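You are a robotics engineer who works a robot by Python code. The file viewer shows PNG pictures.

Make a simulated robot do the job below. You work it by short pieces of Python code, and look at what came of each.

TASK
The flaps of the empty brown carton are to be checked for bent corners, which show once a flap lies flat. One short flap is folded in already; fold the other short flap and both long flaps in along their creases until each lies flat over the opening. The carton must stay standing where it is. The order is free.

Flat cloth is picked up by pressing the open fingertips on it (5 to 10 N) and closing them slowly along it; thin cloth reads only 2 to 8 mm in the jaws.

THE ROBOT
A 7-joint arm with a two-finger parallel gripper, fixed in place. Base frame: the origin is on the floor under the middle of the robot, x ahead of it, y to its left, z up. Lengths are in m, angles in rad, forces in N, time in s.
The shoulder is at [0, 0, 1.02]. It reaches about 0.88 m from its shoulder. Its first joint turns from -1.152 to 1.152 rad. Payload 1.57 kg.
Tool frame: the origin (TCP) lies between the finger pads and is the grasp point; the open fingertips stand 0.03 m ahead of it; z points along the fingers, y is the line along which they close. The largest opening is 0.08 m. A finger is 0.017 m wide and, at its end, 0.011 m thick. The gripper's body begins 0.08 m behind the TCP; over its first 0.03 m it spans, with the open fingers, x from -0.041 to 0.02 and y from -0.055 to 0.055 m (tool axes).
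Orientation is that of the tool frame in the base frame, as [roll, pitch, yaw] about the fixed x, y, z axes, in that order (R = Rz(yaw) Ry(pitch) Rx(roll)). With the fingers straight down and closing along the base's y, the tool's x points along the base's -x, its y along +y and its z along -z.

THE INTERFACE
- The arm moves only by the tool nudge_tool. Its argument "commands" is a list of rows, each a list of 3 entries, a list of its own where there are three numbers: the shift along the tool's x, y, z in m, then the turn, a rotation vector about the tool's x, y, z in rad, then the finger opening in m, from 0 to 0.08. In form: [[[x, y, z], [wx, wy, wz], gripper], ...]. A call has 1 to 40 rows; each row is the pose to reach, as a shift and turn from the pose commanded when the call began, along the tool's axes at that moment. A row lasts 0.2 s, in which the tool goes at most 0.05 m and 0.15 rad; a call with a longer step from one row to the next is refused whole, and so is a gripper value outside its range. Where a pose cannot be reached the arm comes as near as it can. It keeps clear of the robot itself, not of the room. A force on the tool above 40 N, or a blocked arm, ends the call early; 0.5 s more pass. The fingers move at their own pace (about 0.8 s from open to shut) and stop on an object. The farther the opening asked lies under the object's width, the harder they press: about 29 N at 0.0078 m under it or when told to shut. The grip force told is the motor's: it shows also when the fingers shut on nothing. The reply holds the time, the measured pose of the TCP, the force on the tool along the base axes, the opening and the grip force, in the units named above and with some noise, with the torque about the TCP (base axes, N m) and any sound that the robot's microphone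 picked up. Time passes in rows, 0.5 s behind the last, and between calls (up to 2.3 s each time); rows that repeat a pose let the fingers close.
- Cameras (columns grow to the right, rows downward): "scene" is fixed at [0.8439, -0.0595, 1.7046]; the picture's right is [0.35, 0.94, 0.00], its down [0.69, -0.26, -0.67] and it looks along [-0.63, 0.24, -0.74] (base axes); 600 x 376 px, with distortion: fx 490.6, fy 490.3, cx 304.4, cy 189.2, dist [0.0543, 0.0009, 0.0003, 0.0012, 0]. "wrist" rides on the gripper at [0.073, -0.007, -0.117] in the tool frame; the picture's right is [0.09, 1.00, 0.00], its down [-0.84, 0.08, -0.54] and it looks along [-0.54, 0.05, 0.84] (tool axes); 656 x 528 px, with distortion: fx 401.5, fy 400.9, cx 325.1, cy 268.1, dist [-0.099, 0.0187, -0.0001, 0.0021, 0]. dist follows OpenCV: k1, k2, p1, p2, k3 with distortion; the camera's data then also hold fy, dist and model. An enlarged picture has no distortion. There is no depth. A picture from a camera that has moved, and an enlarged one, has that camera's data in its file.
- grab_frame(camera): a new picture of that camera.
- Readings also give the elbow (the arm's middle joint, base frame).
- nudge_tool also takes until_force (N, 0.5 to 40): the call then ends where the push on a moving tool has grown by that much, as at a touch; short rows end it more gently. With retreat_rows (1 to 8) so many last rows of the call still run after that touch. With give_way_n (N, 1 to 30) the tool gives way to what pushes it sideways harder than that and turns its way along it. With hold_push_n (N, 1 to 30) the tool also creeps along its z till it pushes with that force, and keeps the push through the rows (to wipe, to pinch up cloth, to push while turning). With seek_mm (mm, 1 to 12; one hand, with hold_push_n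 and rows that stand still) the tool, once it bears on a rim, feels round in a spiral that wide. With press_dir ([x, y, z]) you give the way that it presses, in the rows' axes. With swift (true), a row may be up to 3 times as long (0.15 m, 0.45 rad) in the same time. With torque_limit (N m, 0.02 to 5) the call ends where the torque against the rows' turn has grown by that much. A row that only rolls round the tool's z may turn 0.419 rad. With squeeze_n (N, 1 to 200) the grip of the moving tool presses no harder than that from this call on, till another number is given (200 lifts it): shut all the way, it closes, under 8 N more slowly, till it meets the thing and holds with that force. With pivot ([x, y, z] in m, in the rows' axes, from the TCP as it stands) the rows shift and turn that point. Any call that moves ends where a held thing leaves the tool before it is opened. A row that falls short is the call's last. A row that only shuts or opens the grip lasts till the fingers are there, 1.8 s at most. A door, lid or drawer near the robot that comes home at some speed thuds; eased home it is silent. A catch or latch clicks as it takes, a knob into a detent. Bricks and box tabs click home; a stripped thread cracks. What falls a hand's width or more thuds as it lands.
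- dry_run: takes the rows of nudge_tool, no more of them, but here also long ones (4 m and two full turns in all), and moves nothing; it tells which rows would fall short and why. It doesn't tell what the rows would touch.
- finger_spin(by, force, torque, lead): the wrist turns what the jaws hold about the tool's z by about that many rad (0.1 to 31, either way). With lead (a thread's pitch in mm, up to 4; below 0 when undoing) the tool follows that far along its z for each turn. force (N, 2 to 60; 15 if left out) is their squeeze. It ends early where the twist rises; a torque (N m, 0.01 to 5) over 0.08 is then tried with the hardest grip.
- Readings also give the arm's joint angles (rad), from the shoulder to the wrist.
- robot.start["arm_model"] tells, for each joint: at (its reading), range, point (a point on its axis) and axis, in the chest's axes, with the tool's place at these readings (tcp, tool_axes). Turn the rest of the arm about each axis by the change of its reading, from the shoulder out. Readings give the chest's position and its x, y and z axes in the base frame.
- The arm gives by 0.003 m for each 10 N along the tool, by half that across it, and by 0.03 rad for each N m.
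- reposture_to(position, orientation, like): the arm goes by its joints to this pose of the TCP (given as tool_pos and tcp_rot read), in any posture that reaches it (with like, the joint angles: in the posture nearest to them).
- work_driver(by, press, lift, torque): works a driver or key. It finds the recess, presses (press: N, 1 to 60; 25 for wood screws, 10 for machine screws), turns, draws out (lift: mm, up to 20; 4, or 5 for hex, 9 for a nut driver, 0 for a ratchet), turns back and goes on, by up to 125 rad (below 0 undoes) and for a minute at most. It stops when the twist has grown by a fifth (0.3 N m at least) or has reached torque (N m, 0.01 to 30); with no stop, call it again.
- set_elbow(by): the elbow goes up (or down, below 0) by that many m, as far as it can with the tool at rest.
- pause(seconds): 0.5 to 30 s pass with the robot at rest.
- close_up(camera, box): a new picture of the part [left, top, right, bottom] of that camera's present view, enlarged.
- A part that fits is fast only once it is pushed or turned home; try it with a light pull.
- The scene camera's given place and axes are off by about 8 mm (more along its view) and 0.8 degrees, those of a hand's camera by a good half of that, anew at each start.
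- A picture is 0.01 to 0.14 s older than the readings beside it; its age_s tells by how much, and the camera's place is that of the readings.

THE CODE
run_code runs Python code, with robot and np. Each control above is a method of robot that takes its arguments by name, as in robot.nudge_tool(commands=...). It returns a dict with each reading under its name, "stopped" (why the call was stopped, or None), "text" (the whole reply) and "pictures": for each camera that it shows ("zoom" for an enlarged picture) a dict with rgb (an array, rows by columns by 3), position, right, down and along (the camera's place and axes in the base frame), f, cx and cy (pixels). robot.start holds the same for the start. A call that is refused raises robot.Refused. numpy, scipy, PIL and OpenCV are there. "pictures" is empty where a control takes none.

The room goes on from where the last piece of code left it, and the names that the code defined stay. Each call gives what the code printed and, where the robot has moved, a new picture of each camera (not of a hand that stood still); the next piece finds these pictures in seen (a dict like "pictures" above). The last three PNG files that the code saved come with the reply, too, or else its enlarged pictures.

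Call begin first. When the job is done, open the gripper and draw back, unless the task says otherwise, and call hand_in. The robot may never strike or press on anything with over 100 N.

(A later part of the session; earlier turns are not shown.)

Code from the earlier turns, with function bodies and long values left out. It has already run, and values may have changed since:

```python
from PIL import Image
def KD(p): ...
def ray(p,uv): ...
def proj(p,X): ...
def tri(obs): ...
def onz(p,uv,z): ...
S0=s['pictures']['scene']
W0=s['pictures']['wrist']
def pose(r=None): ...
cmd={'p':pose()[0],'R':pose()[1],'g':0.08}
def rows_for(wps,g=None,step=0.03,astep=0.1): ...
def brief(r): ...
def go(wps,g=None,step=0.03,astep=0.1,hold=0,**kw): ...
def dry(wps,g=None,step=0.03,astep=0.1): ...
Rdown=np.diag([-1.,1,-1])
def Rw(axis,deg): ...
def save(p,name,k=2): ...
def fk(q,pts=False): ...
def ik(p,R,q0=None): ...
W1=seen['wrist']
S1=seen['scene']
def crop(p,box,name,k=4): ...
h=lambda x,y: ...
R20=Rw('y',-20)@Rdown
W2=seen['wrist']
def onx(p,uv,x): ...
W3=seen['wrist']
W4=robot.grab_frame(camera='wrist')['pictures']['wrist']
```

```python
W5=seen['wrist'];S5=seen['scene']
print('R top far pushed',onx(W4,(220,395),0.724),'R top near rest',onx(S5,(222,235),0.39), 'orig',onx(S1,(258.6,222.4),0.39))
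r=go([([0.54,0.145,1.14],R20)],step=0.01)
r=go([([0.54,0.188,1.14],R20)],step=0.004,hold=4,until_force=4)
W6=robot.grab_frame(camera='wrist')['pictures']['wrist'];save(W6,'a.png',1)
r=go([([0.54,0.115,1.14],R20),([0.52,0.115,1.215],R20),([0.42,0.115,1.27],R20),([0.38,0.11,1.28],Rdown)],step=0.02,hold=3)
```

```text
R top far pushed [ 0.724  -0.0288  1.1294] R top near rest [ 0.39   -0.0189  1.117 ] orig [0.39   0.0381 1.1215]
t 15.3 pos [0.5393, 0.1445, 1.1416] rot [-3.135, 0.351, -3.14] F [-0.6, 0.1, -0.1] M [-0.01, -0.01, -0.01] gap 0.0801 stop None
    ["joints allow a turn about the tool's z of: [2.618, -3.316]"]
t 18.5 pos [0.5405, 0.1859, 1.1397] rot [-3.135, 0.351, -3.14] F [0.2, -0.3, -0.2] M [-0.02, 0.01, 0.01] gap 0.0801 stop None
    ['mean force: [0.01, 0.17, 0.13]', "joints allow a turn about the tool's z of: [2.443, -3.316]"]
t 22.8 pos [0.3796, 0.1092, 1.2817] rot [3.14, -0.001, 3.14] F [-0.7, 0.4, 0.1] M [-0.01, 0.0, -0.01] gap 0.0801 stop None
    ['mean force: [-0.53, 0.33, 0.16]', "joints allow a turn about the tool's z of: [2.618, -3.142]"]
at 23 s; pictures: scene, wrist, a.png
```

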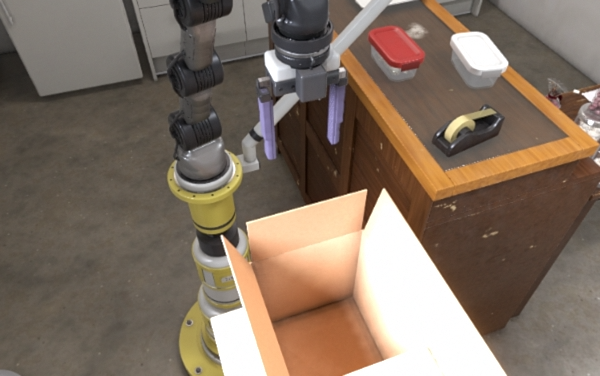

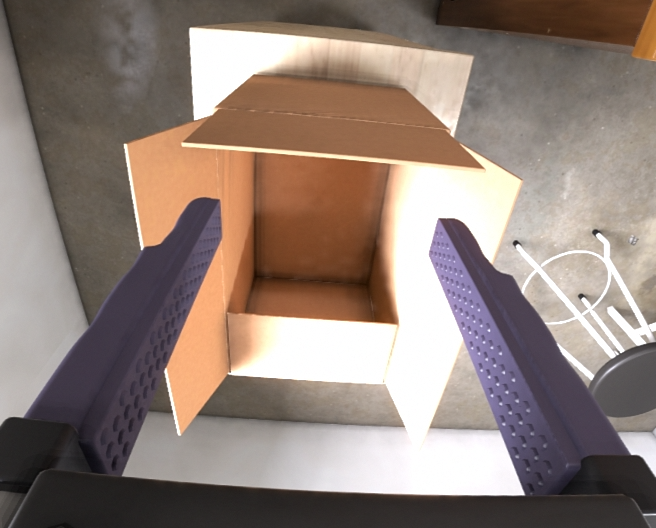

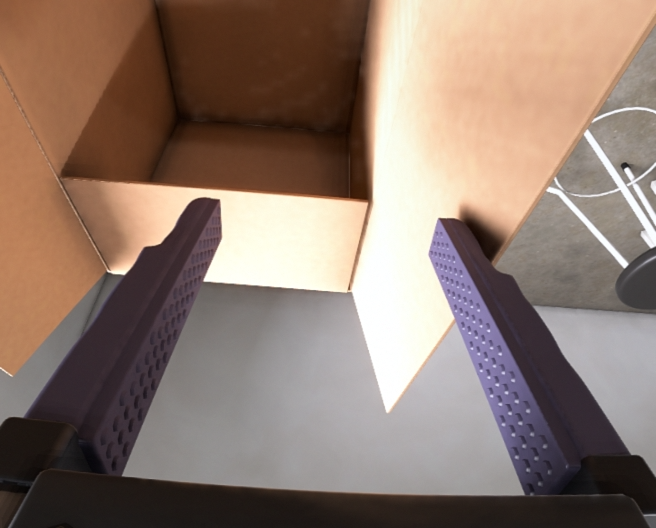

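```python
W7=seen['wrist'];S7=seen['scene']
HX,HZ=0.384,1.032
def shortp(th,r=0.085):
    t=np.radians(th)
    c=np.array([HX+r*np.sin(t)-0.002*np.cos(t),0.116,HZ+r*np.cos(t)+0.002*np.sin(t)])
    return c+np.array([-0.0085,0,0.03])
r=go([([0.345,0.116,1.24],Rdown),([0.345,0.116,1.147],Rdown),(shortp(-8),Rdown)],step=0.015,hold=3)
r=go([(shortp(t),Rdown) for t in np.arange(-5,71,3)],step=0.01,hold=3,until_force=4)
```

```text
t 26.1 pos [0.3614, 0.115, 1.146] rot [3.14, 0.001, 3.14] F [-0.3, 0.8, -0.6] M [-0.01, -0.01, 0.0] gap 0.0801 stop None
    ['mean force: [-0.27, -0.12, 0.07]', "joints allow a turn about the tool's z of: [2.618, -3.316]"]
t 32.1 pos [0.4544, 0.1149, 1.0932] rot [3.14, 0.001, 3.14] F [-0.3, -0.6, -0.6] M [-0.03, 0.03, -0.02] gap 0.0801 stop None
    ['mean force: [0.07, 0.06, -0.06]', "joints allow a turn about the tool's z of: [2.618, -3.142]"]
at 32 s; pictures: scene, wrist
```

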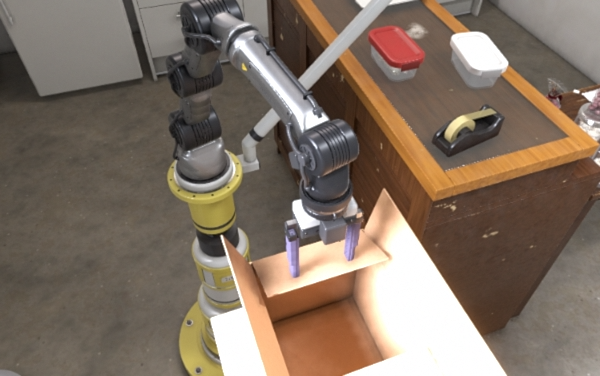

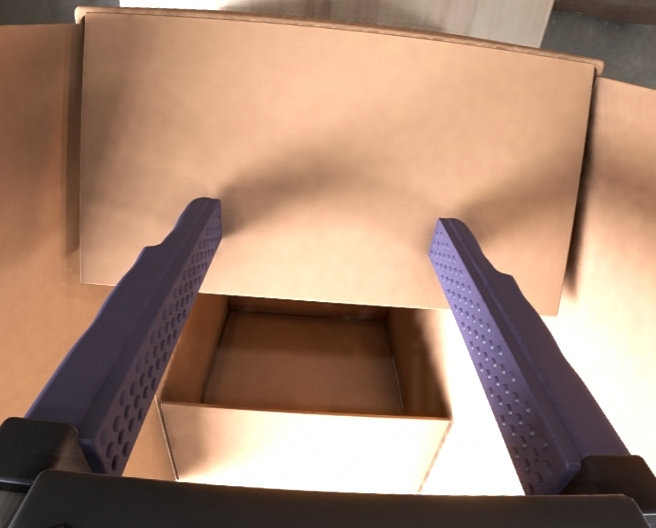

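```python
W8=seen['wrist'];S8=seen['scene']
print(tri([(W8,(75.5,8)),(W1,(214.9,107.1)),(W0,h(818,428))]))
print(tri([(W8,(604,62)),(W1,(452.1,130.1)),(W0,h(1237,468))]))
print('far edge',tri([(W8,(162,402)),(W1,(228.1,312.9)),(W2,(202,141.5))]),tri([(W8,(450,419)),(W1,(397.6,325.4)),(W2,(450,163.5))]))
print('far crease',tri([(W8,(177,481)),(W1,(229.6,374.6)),(W3,(262,286)),(W4,(289,287)),(W6,(108,272))]))
def ony(p,uv,y):
    o,d=ray(p,uv);return o+d*(y-o[1])/d[1]
for z in (1.028,1.032,1.036,1.04):
    a,b=onz(W8,(83,12),z),onz(W8,(596,66),z);print(z,a,b,np.linalg.norm(a-b))
for z in (1.06,1.065,1.07,1.075):
    a,b=onz(W8,(81,283),z),onz(W8,(557,316),z);print(z,a,b,np.linalg.norm(a-b))
crop(W8,(40,0,200,100),'a.png',6);crop(W8,(520,30,656,130),'b.png',6)
```

```text
(array([0.3827, 0.0113, 1.0366]), [0.0012, 0.0015, 0.0004])
(array([0.3828, 0.2214, 1.0365]), [0.0015, 0.0012, 0.0002])
far edge (array([0.601 , 0.0193, 1.0454]), [0.0024, 0.0021, 0.0017]) (array([0.5982, 0.2104, 1.0482]), [0.0004, 0.0015, 0.0011])
far crease (array([0.7086, 0.0141, 1.0403]), [0.0024, 0.0015, 0.0005, 0.0005, 0.0025])
1.028 [0.3854 0.0092 1.028 ] [0.386  0.2253 1.028 ] 0.2161936648846829
1.032 [0.3853 0.0113 1.032 ] [0.3859 0.2228 1.032 ] 0.21147327918851075
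1.036 [0.3852 0.0135 1.036 ] [0.3858 0.2202 1.036 ] 0.20675289349233864
1.04 [0.3852 0.0156 1.04  ] [0.3857 0.2177 1.04  ] 0.2020325077961665
1.06 [0.4986 0.0012 1.06  ] [0.4974 0.2357 1.06  ] 0.23448108599342474
1.065 [0.4947 0.0048 1.065 ] [0.4936 0.2315 1.065 ] 0.2267270818269757
1.07 [0.4909 0.0083 1.07  ] [0.4898 0.2273 1.07  ] 0.21897307766052632
1.075 [0.487  0.0118 1.075 ] [0.486 0.223 1.075] 0.21121907349407726
at 32 s; pictures: a.png, b.png
```

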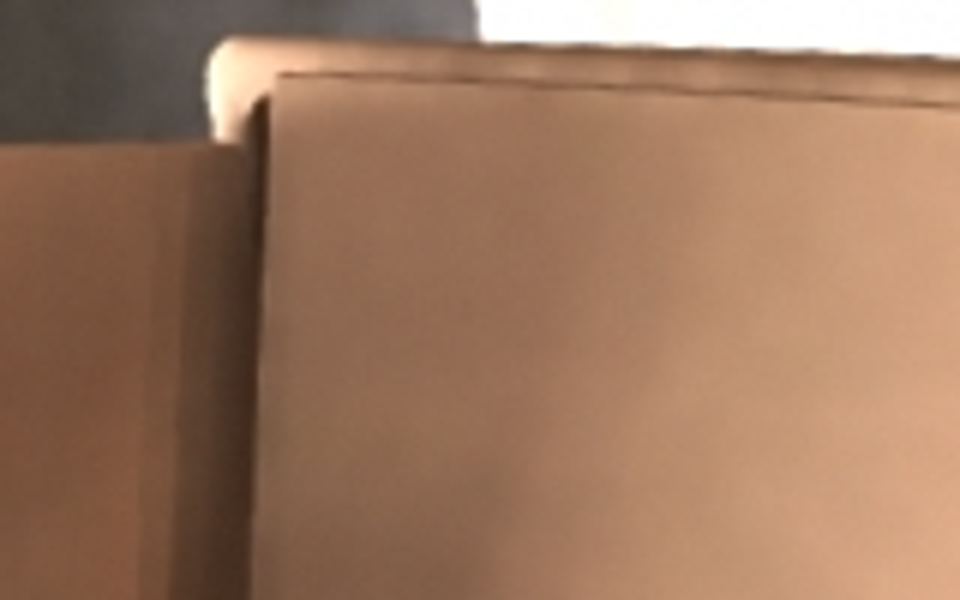

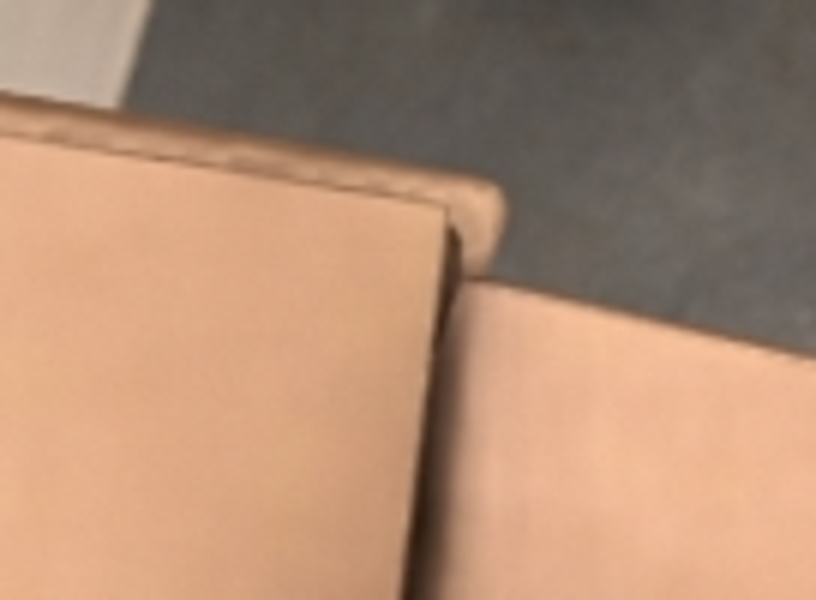

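```python
r=go([([0.459,0.116,1.078],Rdown),([0.461,0.116,1.061],Rdown)],step=0.004,hold=4,until_force=4)
W9=robot.grab_frame(camera='wrist')['pictures']['wrist'];save(W9,'a.png',1)
r=go([([0.456,0.116,1.093],Rdown)],step=0.005,hold=4)
```

```text
t 34.9 pos [0.4619, 0.1152, 1.0623] rot [3.14, 0.001, 3.14] F [0.7, 0.3, 0.7] M [0.01, 0.01, -0.01] gap 0.0801 stop None
    ['mean force: [-0.17, -0.45, -0.11]', "joints allow a turn about the tool's z of: [2.618, -3.142]"]
t 37.2 pos [0.456, 0.1153, 1.0931] rot [3.14, 0.001, 3.14] F [-1.0, -0.4, -0.7] M [-0.03, 0.01, 0.0] gap 0.0801 stop None
    ['mean force: [0.07, -0.14, 0.1]', "joints allow a turn about the tool's z of: [2.618, -3.142]"]
at 37 s; pictures: scene, wrist, a.png
```

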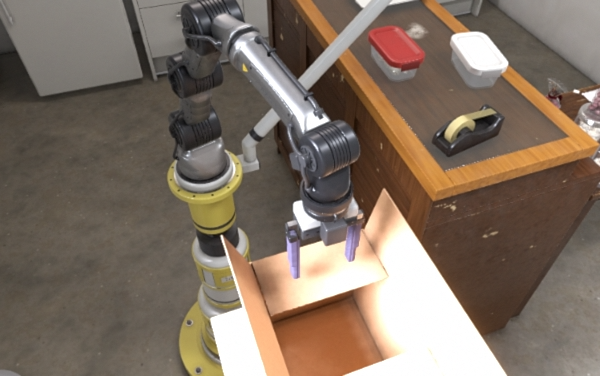

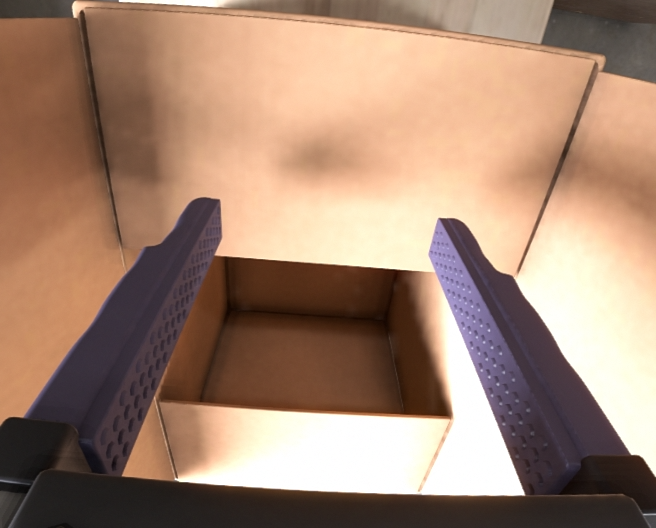

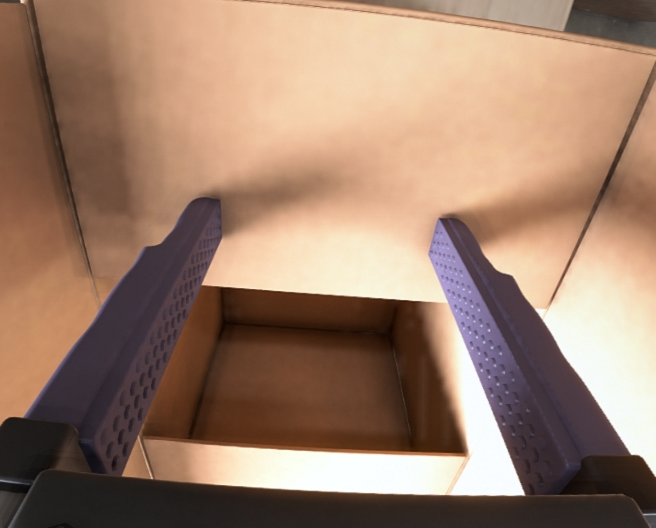

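```python
W10=seen['wrist'];S10=seen['scene']
crop(W10,(90,200,190,300),'a.png',8);crop(W10,(470,220,570,320),'b.png',8)
for z in (1.032,1.036,1.04):
    a,b=onz(W10,(81,8),z),onz(W10,(597,61),z);print(z,a,b,np.linalg.norm(a-b))
for z in (1.032,1.036,1.04,1.044):
    a,b=onz(W10,(122,248),z),onz(W10,(516,275),z);print(z,a,b,np.linalg.norm(a-b))
for z in (1.032,1.036,1.04,1.044):
    a,b=onz(W10,(161,401),z),onz(W10,(449,418),z);print(z,a,b,np.linalg.norm(a-b))
```

```text
1.032 [0.3844 0.0104 1.032 ] [0.3847 0.2219 1.032 ] 0.21146704620668738
1.036 [0.3844 0.0126 1.036 ] [0.3847 0.2193 1.036 ] 0.20674152562106307
1.04 [0.3844 0.0147 1.04  ] [0.3846 0.2167 1.04  ] 0.2020160050354388
1.032 [0.4949 0.01   1.032 ] [0.493  0.2226 1.032 ] 0.21256664230963118
1.036 [0.4924 0.0122 1.036 ] [0.4906 0.22   1.036 ] 0.2078165497440528
1.04 [0.4899 0.0144 1.04  ] [0.4881 0.2174 1.04  ] 0.2030664571784745
1.044 [0.4874 0.0165 1.044 ] [0.4856 0.2148 1.044 ] 0.19831636461289612
1.032 [0.6187 0.0135 1.032 ] [0.6181 0.2185 1.032 ] 0.20503947903688124
1.036 [0.6134 0.0155 1.036 ] [0.6129 0.216  1.036 ] 0.2004575912371744
1.04 [0.6081 0.0176 1.04  ] [0.6076 0.2135 1.04  ] 0.19587570343746757
1.044 [0.6029 0.0197 1.044 ] [0.6024 0.211  1.044 ] 0.1912938156377607
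at 37 s; pictures: a.png, b.png
```

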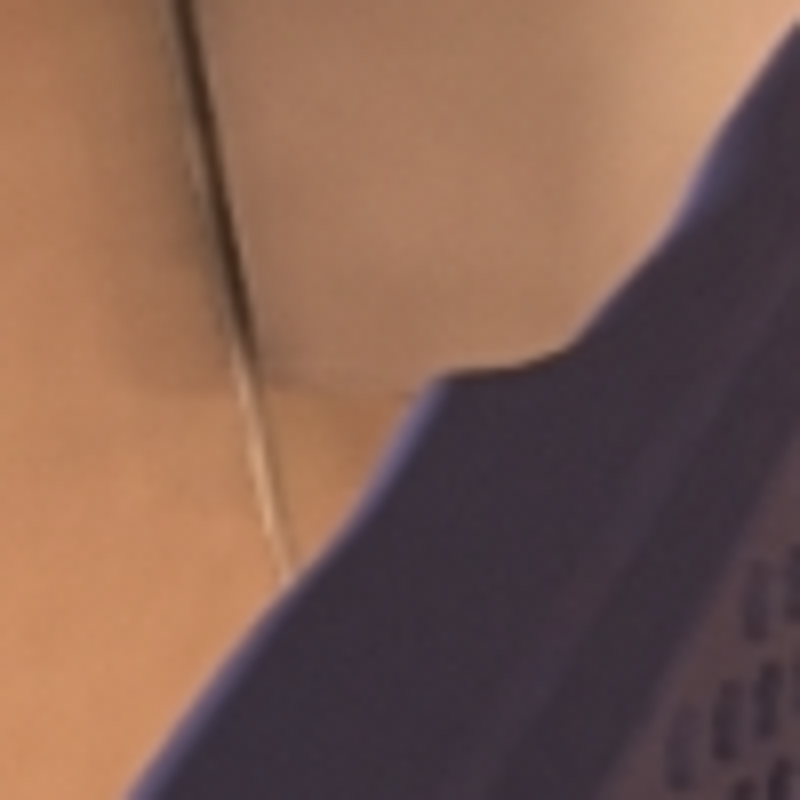

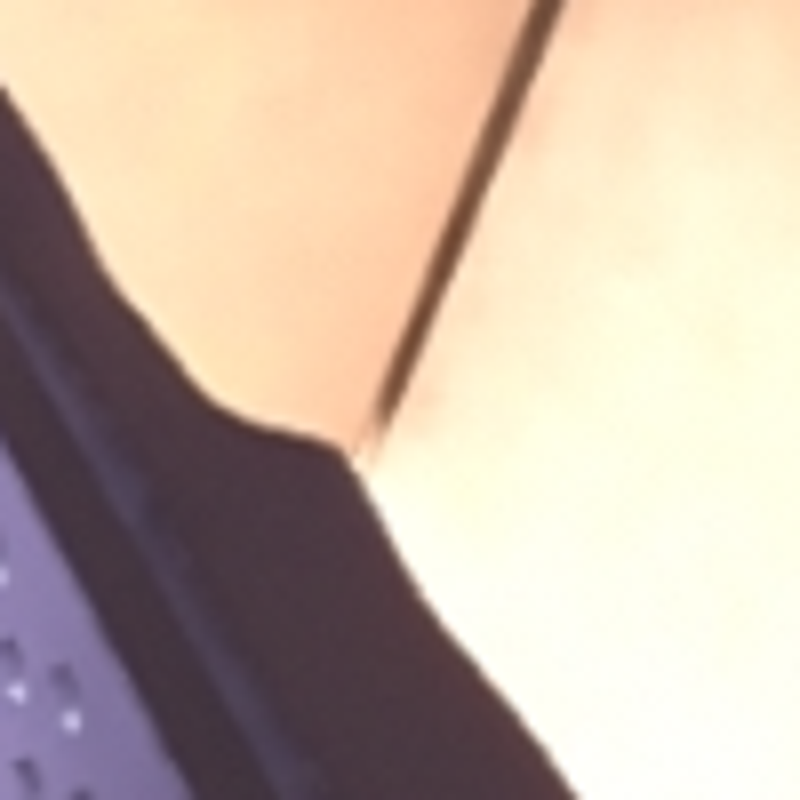

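```python
crop(S0,(230,0,420,180),'a.png',5)
r=go([([0.456,0.116,1.20],Rdown),([0.53,0.08,1.205],R20,0.0),([0.548,-0.058,1.205],R20,0.0)],step=0.02,hold=3)
```

```text
t 41.5 pos [0.5468, -0.0583, 1.2053] rot [-3.141, 0.35, 3.14] F [-0.6, 0.8, 0.8] M [-0.02, 0.0, 0.01] gap 0.0001 stop None
    ['mean force: [0.08, -0.34, -0.07]', "joints allow a turn about the tool's z of: [3.142, -2.793]"]
at 42 s; pictures: scene, wrist, a.png
```

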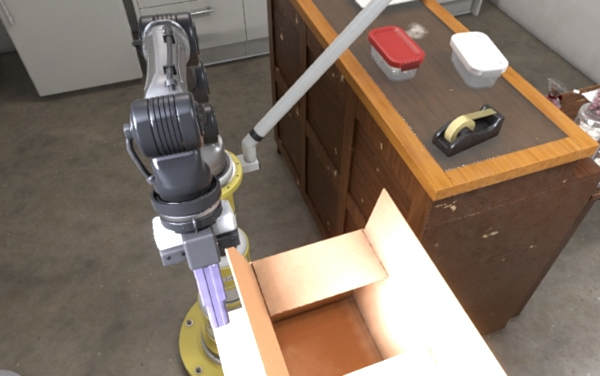

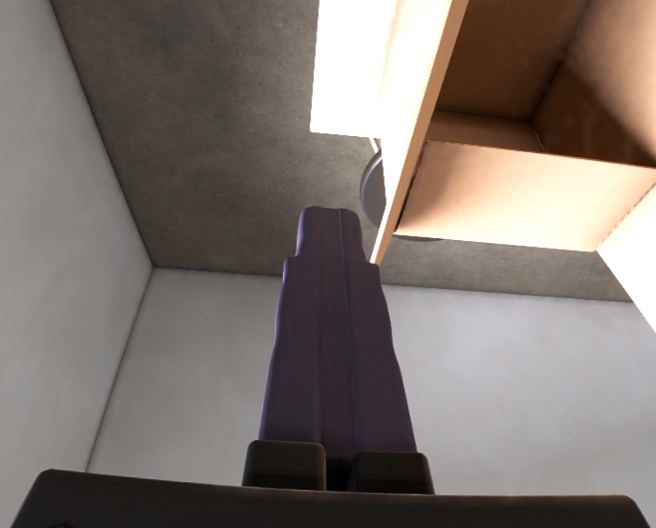

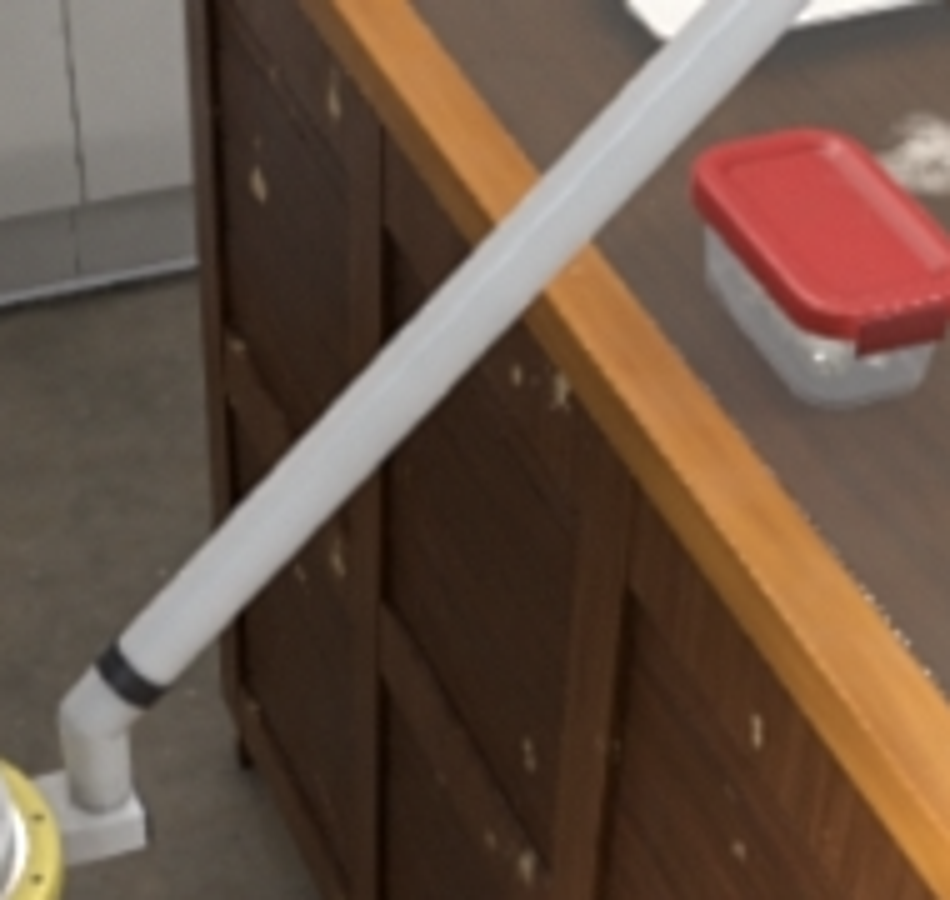

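```python
HYR,HYL,HZL=0.013,0.219,1.033
def longp(th,side,r=0.083):
    t=np.radians(th); hy=HYR if side>0 else HYL
    return np.array([0.548,hy+side*(r*np.sin(t)-0.002*np.cos(t)-0.009),HZL+r*np.cos(t)+0.002*np.sin(t)+0.031])
r=go([([0.548,-0.058,1.142],R20)],step=0.012,hold=2,until_force=4)
r=go([(longp(0,1),R20)],step=0.005,until_force=4)
r=go([(longp(t,1),R20) for t in np.arange(3,70,3)],step=0.01,hold=3,until_force=4)
```

```text
t 44.6 pos [0.5471, -0.0585, 1.1429] rot [-3.141, 0.35, -3.141] F [0.0, -0.1, -0.5] M [0.0, -0.03, 0.01] gap 0.0001 stop None
    ['mean force: [0.15, 0.1, -0.56]', "joints allow a turn about the tool's z of: [3.142, -2.793]"]
t 47.7 pos [0.5483, 0.0011, 1.148] rot [-3.14, 0.35, 3.14] F [0.3, -0.4, 0.1] M [0.02, 0.05, -0.01] gap 0.0001 stop None
    ["joints allow a turn about the tool's z of: [2.967, -2.967]"]
t 53.0 pos [0.5479, 0.0799, 1.0959] rot [-3.141, 0.35, 3.14] F [0.8, 0.0, -0.1] M [-0.02, -0.02, 0.02] gap 0.0001 stop None
    ['mean force: [-0.08, -0.37, 0.16]', "joints allow a turn about the tool's z of: [2.793, -3.142]"]
at 53 s; pictures: scene, wrist
```

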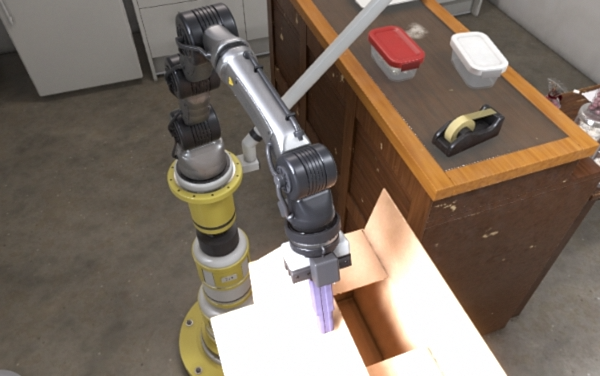

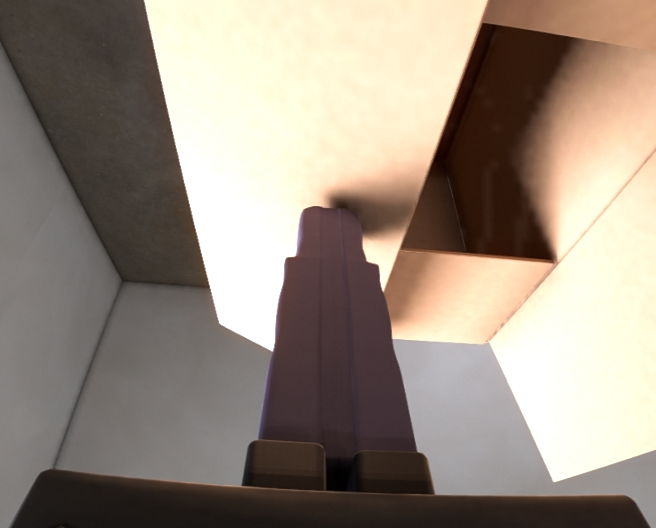

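```python
r=go([([0.548,0.085,1.08],R20),([0.548,0.087,1.064],R20)],step=0.003,hold=5,until_force=3)
W11=robot.grab_frame(camera='wrist')['pictures']['wrist'];save(W11,'a.png',1)
r=go([([0.548,0.087,1.10],R20)],step=0.005,hold=4)
```

```text
t 56.6 pos [0.5479, 0.0858, 1.0655] rot [-3.141, 0.35, 3.14] F [0.1, 1.4, 0.7] M [0.02, -0.01, -0.01] gap 0.0001 stop None
    ['mean force: [-0.3, 0.23, -0.09]', "joints allow a turn about the tool's z of: [2.793, -3.142]"]
t 59.1 pos [0.5478, 0.0851, 1.1012] rot [-3.141, 0.35, -3.141] F [0.0, -0.1, 0.1] M [-0.01, -0.01, 0.01] gap 0.0001 stop None
    ['mean force: [-0.07, -0.09, 0.28]', "joints allow a turn about the tool's z of: [2.793, -3.142]"]
at 59 s; pictures: scene, wrist, a.png
```

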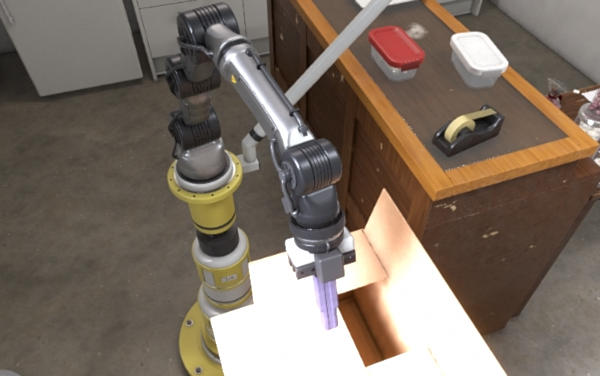

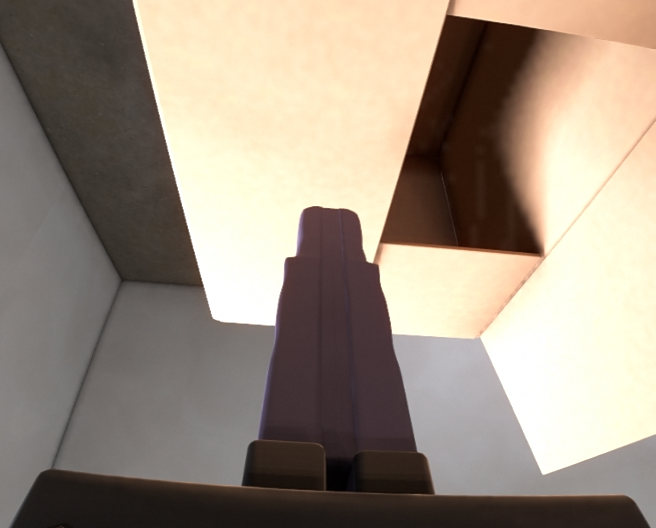

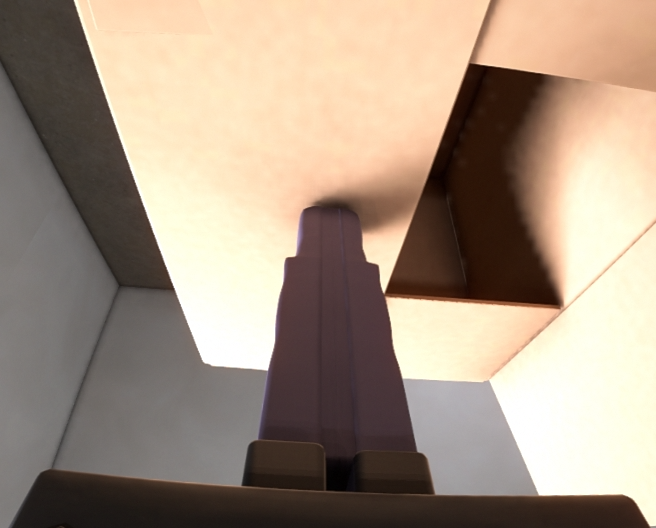

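```python
W12=seen['wrist']
print('left top far',onx(W12,(543,473),0.72), 'near', tri([(W7,(521,181)),(S7,(383.5,189))]))
wp=[([0.54,0.09,1.20],R20),([0.54,0.285,1.20],R20)]
dry(wp+[([0.548,0.285,1.142],R20)])
r=go(wp,step=0.02,hold=3)
```

```text
left top far [0.72   0.2515 1.1361] near (array([0.3951, 0.2492, 1.1231]), [0.0043, 0.0043])
would fall short: row 11 (row 11: the arm is stretched; short by 0.01 m and 0.0 rad; another posture of the arm reaches the last pose)
  (resync)
t 62.7 pos [0.5408, 0.2751, 1.1995] rot [3.141, 0.351, 3.141] F [0.4, 0.4, -0.6] M [0.0, 0.03, -0.04] gap 0.0001 stop None
    ['out of reach, approached as far as the arm can: row 16 (row 16: the arm is stretched; short by 0.009 m and 0.0 rad)', "joints allow a turn about the tool's z of: [2.443, -3.491]"]
at 63 s; pictures: scene, wrist
```

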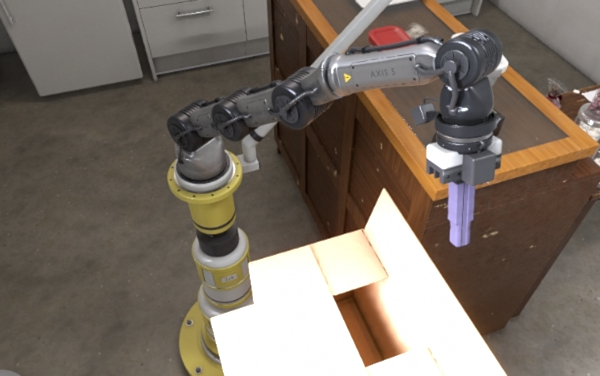

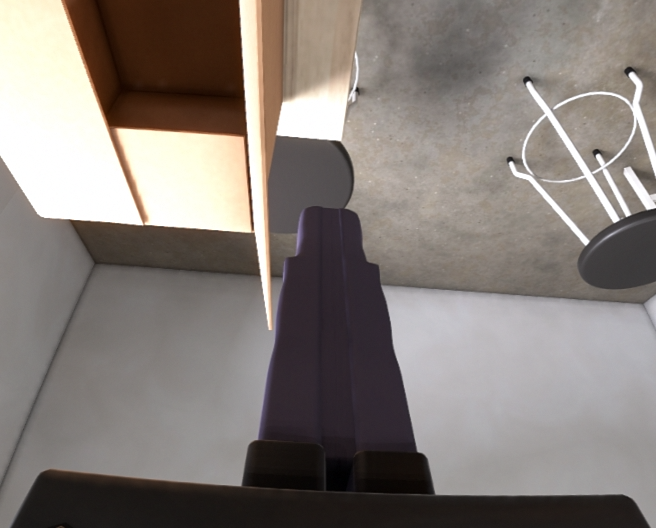

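```python
W13=seen['wrist']
cmd['R']=cmd['R']
wp=[([0.535,0.283,1.178],R20),([0.542,0.283,1.142],R20)]
d=dry(wp+[(longp(0,-1),R20)]+[(longp(t,-1),R20) for t in (20,45,70,90)])
if 'every row' in d['text']:
    r=go(wp,step=0.01,hold=2,until_force=4)
    r=go([(longp(0,-1),R20)],step=0.005,until_force=4)
    r=go([(longp(t,-1),R20) for t in np.arange(3,70,3)],step=0.01,hold=3,until_force=4)
```

```text
every row is in reach
t 65.7 pos [0.5402, 0.2826, 1.1421] rot [3.14, 0.348, 3.141] F [0.4, 0.3, 1.4] M [0.0, 0.02, -0.03] gap 0.0001 stop None
    ['mean force: [-0.13, -0.25, -0.2]', "joints allow a turn about the tool's z of: [2.443, -3.491]"]
t 68.3 pos [0.5463, 0.2303, 1.1463] rot [3.14, 0.348, -3.14] F [-0.3, -0.4, 0.8] M [0.01, 0.0, 0.02] gap 0.0001 stop None
    ["joints allow a turn about the tool's z of: [2.443, -3.316]"]
t 73.7 pos [0.547, 0.1512, 1.0962] rot [3.14, 0.348, 3.141] F [-0.2, 0.5, -0.1] M [0.0, -0.01, 0.04] gap 0.0001 stop None
    ['mean force: [-0.05, -0.08, -0.16]', "joints allow a turn about the tool's z of: [2.618, -3.316]"]
at 74 s; pictures: scene, wrist
```

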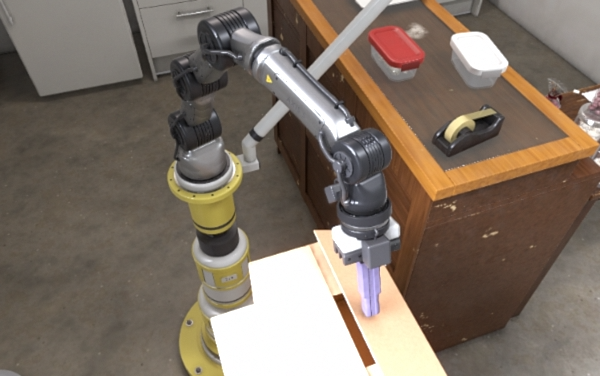

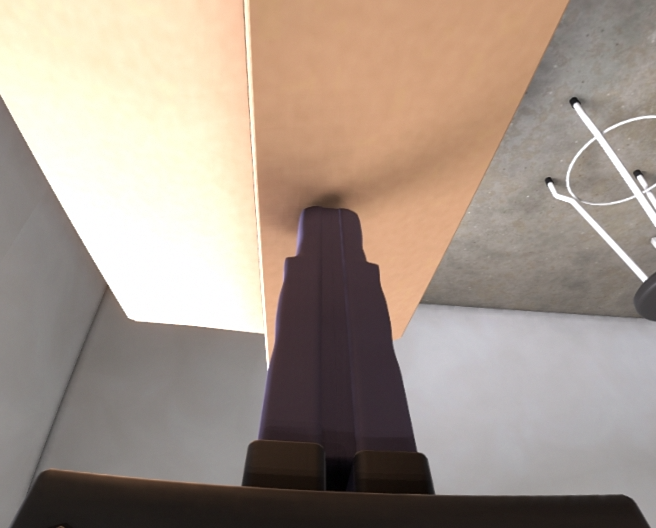

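```python
r=go([([0.548,0.147,1.08],R20),([0.548,0.145,1.064],R20)],step=0.003,hold=5,until_force=3)
W14=robot.grab_frame(camera='wrist')['pictures']['wrist'];save(W14,'a.png',1)
r=go([([0.548,0.145,1.10],R20)],step=0.006)
r=go([([0.50,0.13,1.18],R20,0.08),([0.38,0.11,1.28],Rdown,0.08)],step=0.02,hold=4)
```

```text
t 77.3 pos [0.5466, 0.1452, 1.0653] rot [3.14, 0.348, -3.14] F [0.1, 0.6, 0.2] M [0.01, 0.0, 0.02] gap 0.0001 stop None
    ['mean force: [0.02, -0.47, -0.14]', "joints allow a turn about the tool's z of: [2.618, -3.316]"]
t 78.9 pos [0.5456, 0.1459, 1.0999] rot [3.14, 0.348, -3.14] F [0.5, -0.6, 0.5] M [-0.02, -0.02, -0.01] gap 0.0001 stop None
    ["joints allow a turn about the tool's z of: [2.618, -3.316]"]
t 82.4 pos [0.3789, 0.1103, 1.2801] rot [-3.141, -0.003, -3.141] F [1.0, 0.4, 0.0] M [0.01, 0.04, 0.03] gap 0.08 stop None
    ['mean force: [-0.24, 0.1, 0.28]', "joints allow a turn about the tool's z of: [2.618, -3.142]"]
at 82 s; pictures: scene, wrist, a.png
```

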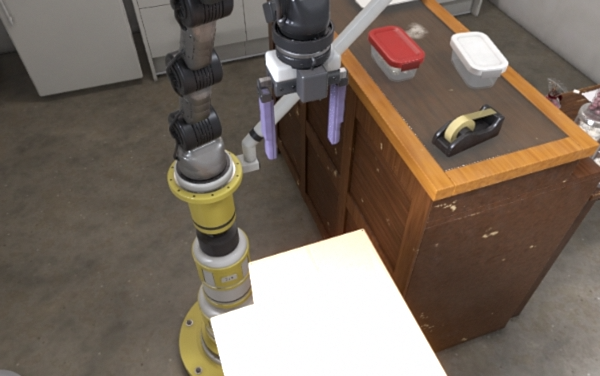

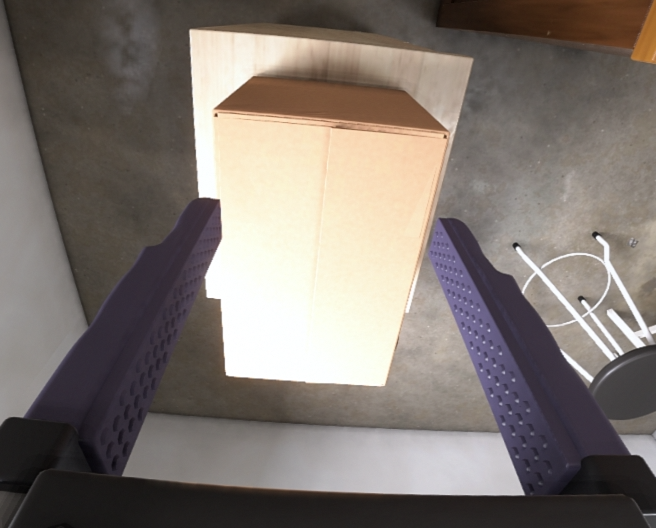

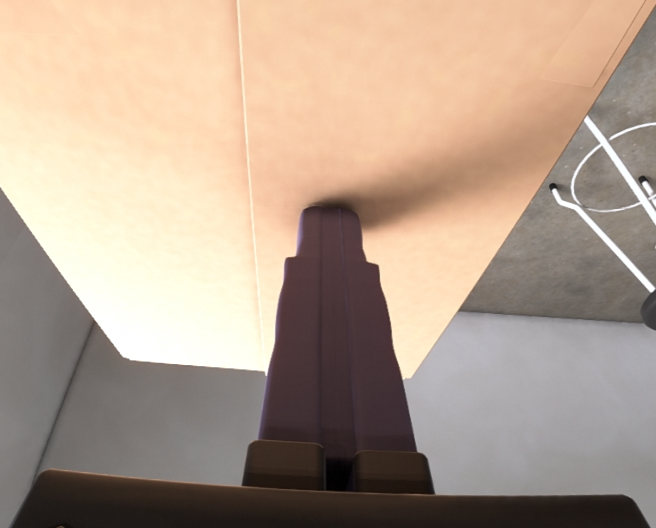

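```python
W15=seen['wrist'];S15=seen['scene']
wp=[([0.32,0.116,1.2],Rdown),([0.32,0.116,1.06],Rdown)]
d=dry(wp)
if 'every row' in d['text']:
    r=go(wp,step=0.015,hold=4,until_force=5)
    z=robot.close_up(camera='wrist',box=[180,260,480,440])
```

```text
every row is in reach
t 93.0 pos [0.3178, 0.1142, 1.0607] rot [-3.141, -0.003, -3.14] F [-0.4, 0.5, -0.5] M [0.02, -0.01, 0.01] gap 0.08 stop None
    ['mean force: [0.01, 0.03, -0.23]', "joints allow a turn about the tool's z of: [2.618, -3.316]"]
at 93 s; pictures: scene, wrist, 056_zoom.png
```

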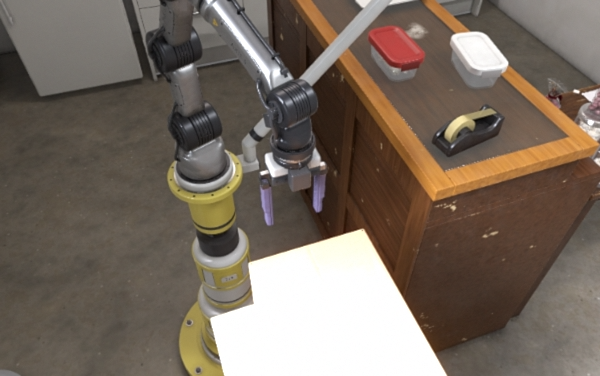

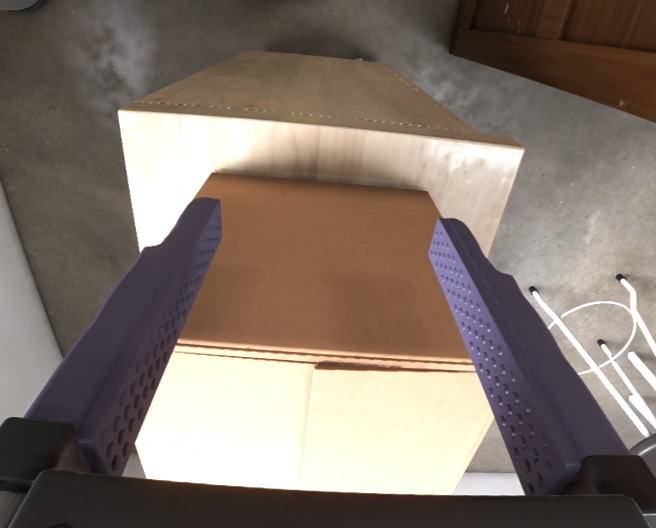

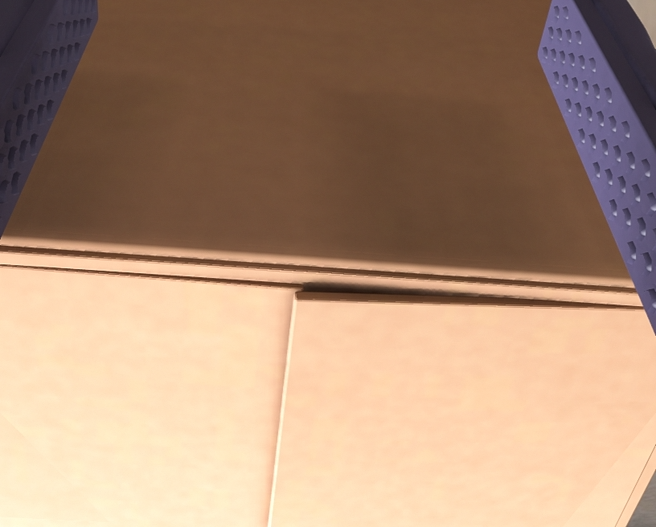

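```python
r=go([([0.32,0.116,1.14],Rdown),([0.45,0.13,1.14],R20,0.0),([0.548,0.145,1.10],R20,0.0),([0.548,0.145,1.078],R20,0.0)],step=0.015,hold=3)
r=go([([0.548,0.145,1.061],R20)],step=0.002,hold=5,until_force=3)
W16=robot.grab_frame(camera='wrist')['pictures']['wrist'];save(W16,'a.png',1)
r=go([([0.548,0.145,1.10],R20)],step=0.006)
r=go([([0.45,0.13,1.14],R20,0.08),([0.32,0.116,1.14],Rdown,0.08),([0.32,0.116,1.06],Rdown,0.08)],step=0.015,hold=4)
z=robot.close_up(camera='wrist',box=[180,260,480,440]);save(z['pictures']['zoom'],'b.png',1.5)
```

```text
t 98.6 pos [0.5466, 0.1445, 1.0788] rot [3.139, 0.348, -3.141] F [-0.9, -0.2, -0.4] M [-0.01, 0.0, -0.03] gap 0.0001 stop None
    ['mean force: [0.36, -0.22, -0.17]', "joints allow a turn about the tool's z of: [2.618, -3.316]"]
t 101.6 pos [0.5464, 0.1463, 1.0628] rot [3.14, 0.352, 3.141] F [0.4, 0.1, 2.8] M [-0.02, -0.03, 0.0] gap 0.0001 stop None
    ['mean force: [-0.43, -0.08, 2.14]', "joints allow a turn about the tool's z of: [2.618, -3.316]", 'heard: thud']
t 103.3 pos [0.5465, 0.1456, 1.1002] rot [-3.141, 0.349, 3.14] F [-0.6, -0.1, 0.5] M [0.01, 0.0, 0.01] gap 0.0001 stop None
    ["joints allow a turn about the tool's z of: [2.618, -3.316]"]
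t 108.8 pos [0.3183, 0.1156, 1.0602] rot [-3.139, 0.0, 3.142] F [0.3, -0.5, 0.6] M [0.02, -0.04, 0.02] gap 0.0802 stop None
    ['mean force: [-0.04, -0.07, 0.13]', "joints allow a turn about the tool's z of: [2.618, -3.316]"]
at 109 s; pictures: scene, wrist, a.png, b.png
```

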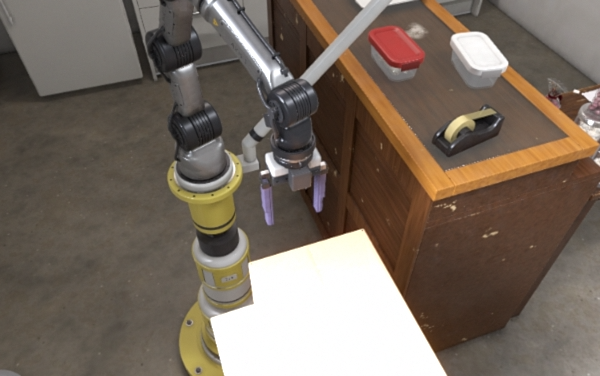

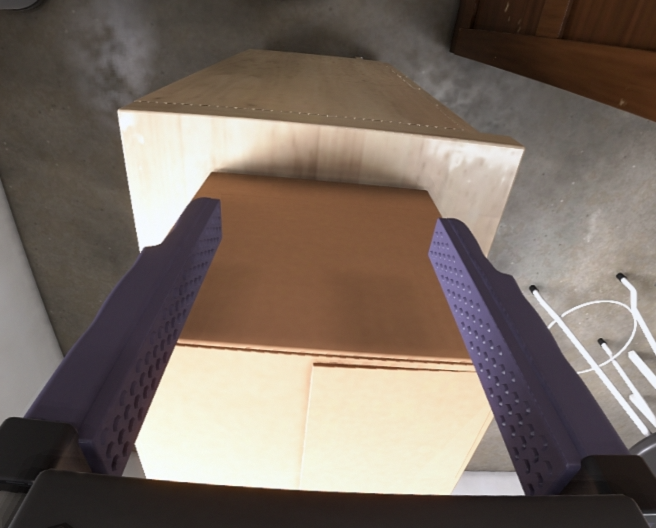

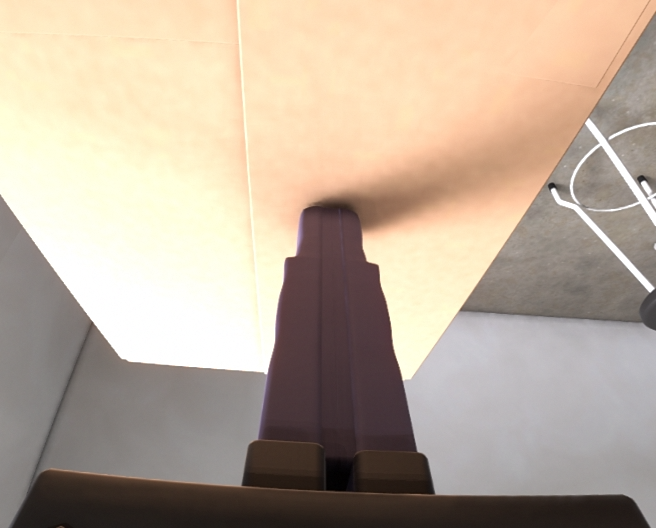

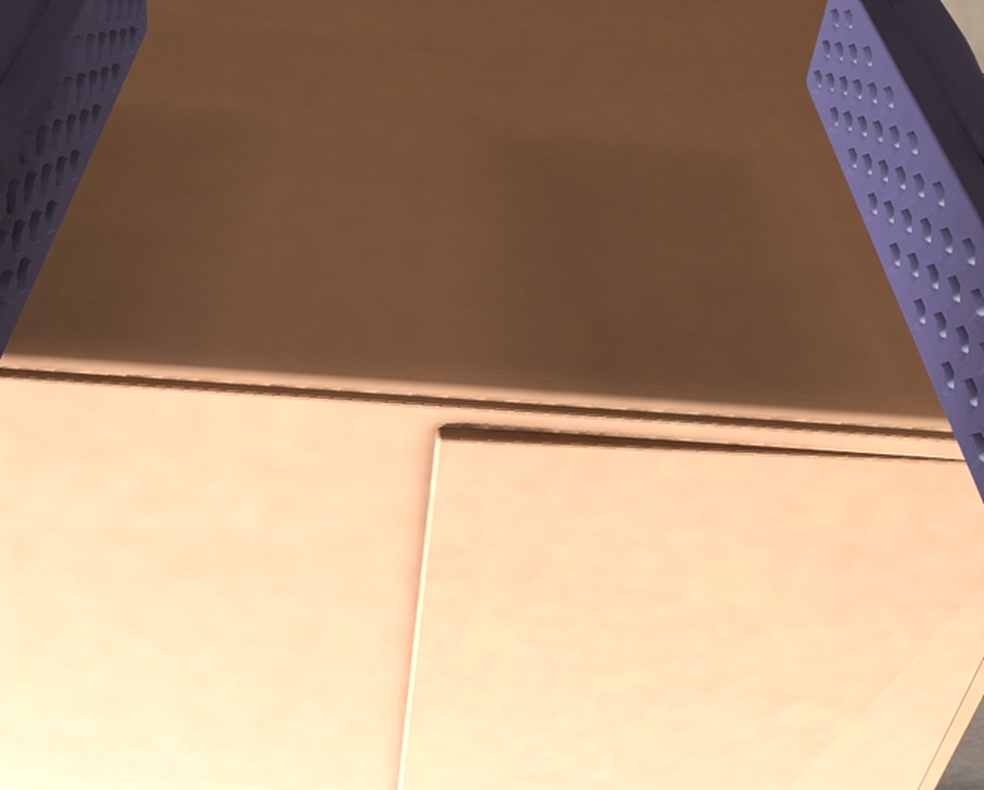

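```python
r=go([([0.32,0.116,1.2],Rdown),([0.38,0.11,1.28],Rdown)],step=0.02,hold=3)
Wa=robot.grab_frame(camera='wrist')['pictures']['wrist']
r=robot.pause(seconds=15);brief(r)
Wb=robot.grab_frame(camera='wrist')['pictures']['wrist'];Sb=robot.grab_frame(camera='scene')['pictures']['scene']
def side(ps,box,name,k):
    ims=[Image.fromarray(p['rgb']).crop(box) for p in ps]
    o=Image.new('RGB',(sum(i.width for i in ims),ims[0].height))
    for j,i in enumerate(ims):o.paste(i,(j*i.width,0))
    o.resize((int(o.width*k),int(o.height*k)),Image.BICUBIC).save(name)
side([W1,Wa,Wb],(170,10,500,470),'a.png',1.6)
side([S1,Sb],(0,0,600,376),'b.png',1.3)
z=robot.close_up(camera='wrist',box=[170,60,500,400]);save(z['pictures']['zoom'],'c.png',1.5)
```

```text
t 112.2 pos [0.3766, 0.1113, 1.2802] rot [-3.139, 0.0, 3.142] F [0.7, 0.8, -0.1] M [0.04, 0.06, -0.01] gap 0.0802 stop None
    ['mean force: [-0.02, 0.08, 0.52]', "joints allow a turn about the tool's z of: [2.618, -3.142]"]
t 127.2 pos [0.3766, 0.1114, 1.2801] rot [-3.139, 0.0, 3.142] F [-0.1, 0.0, -0.1] M [0.0, 0.02, -0.02] gap 0.0802 stop None
    ['mean force: [-0.05, -0.07, -0.09]']
at 127 s; pictures: scene, wrist, a.png, b.png, c.png
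```

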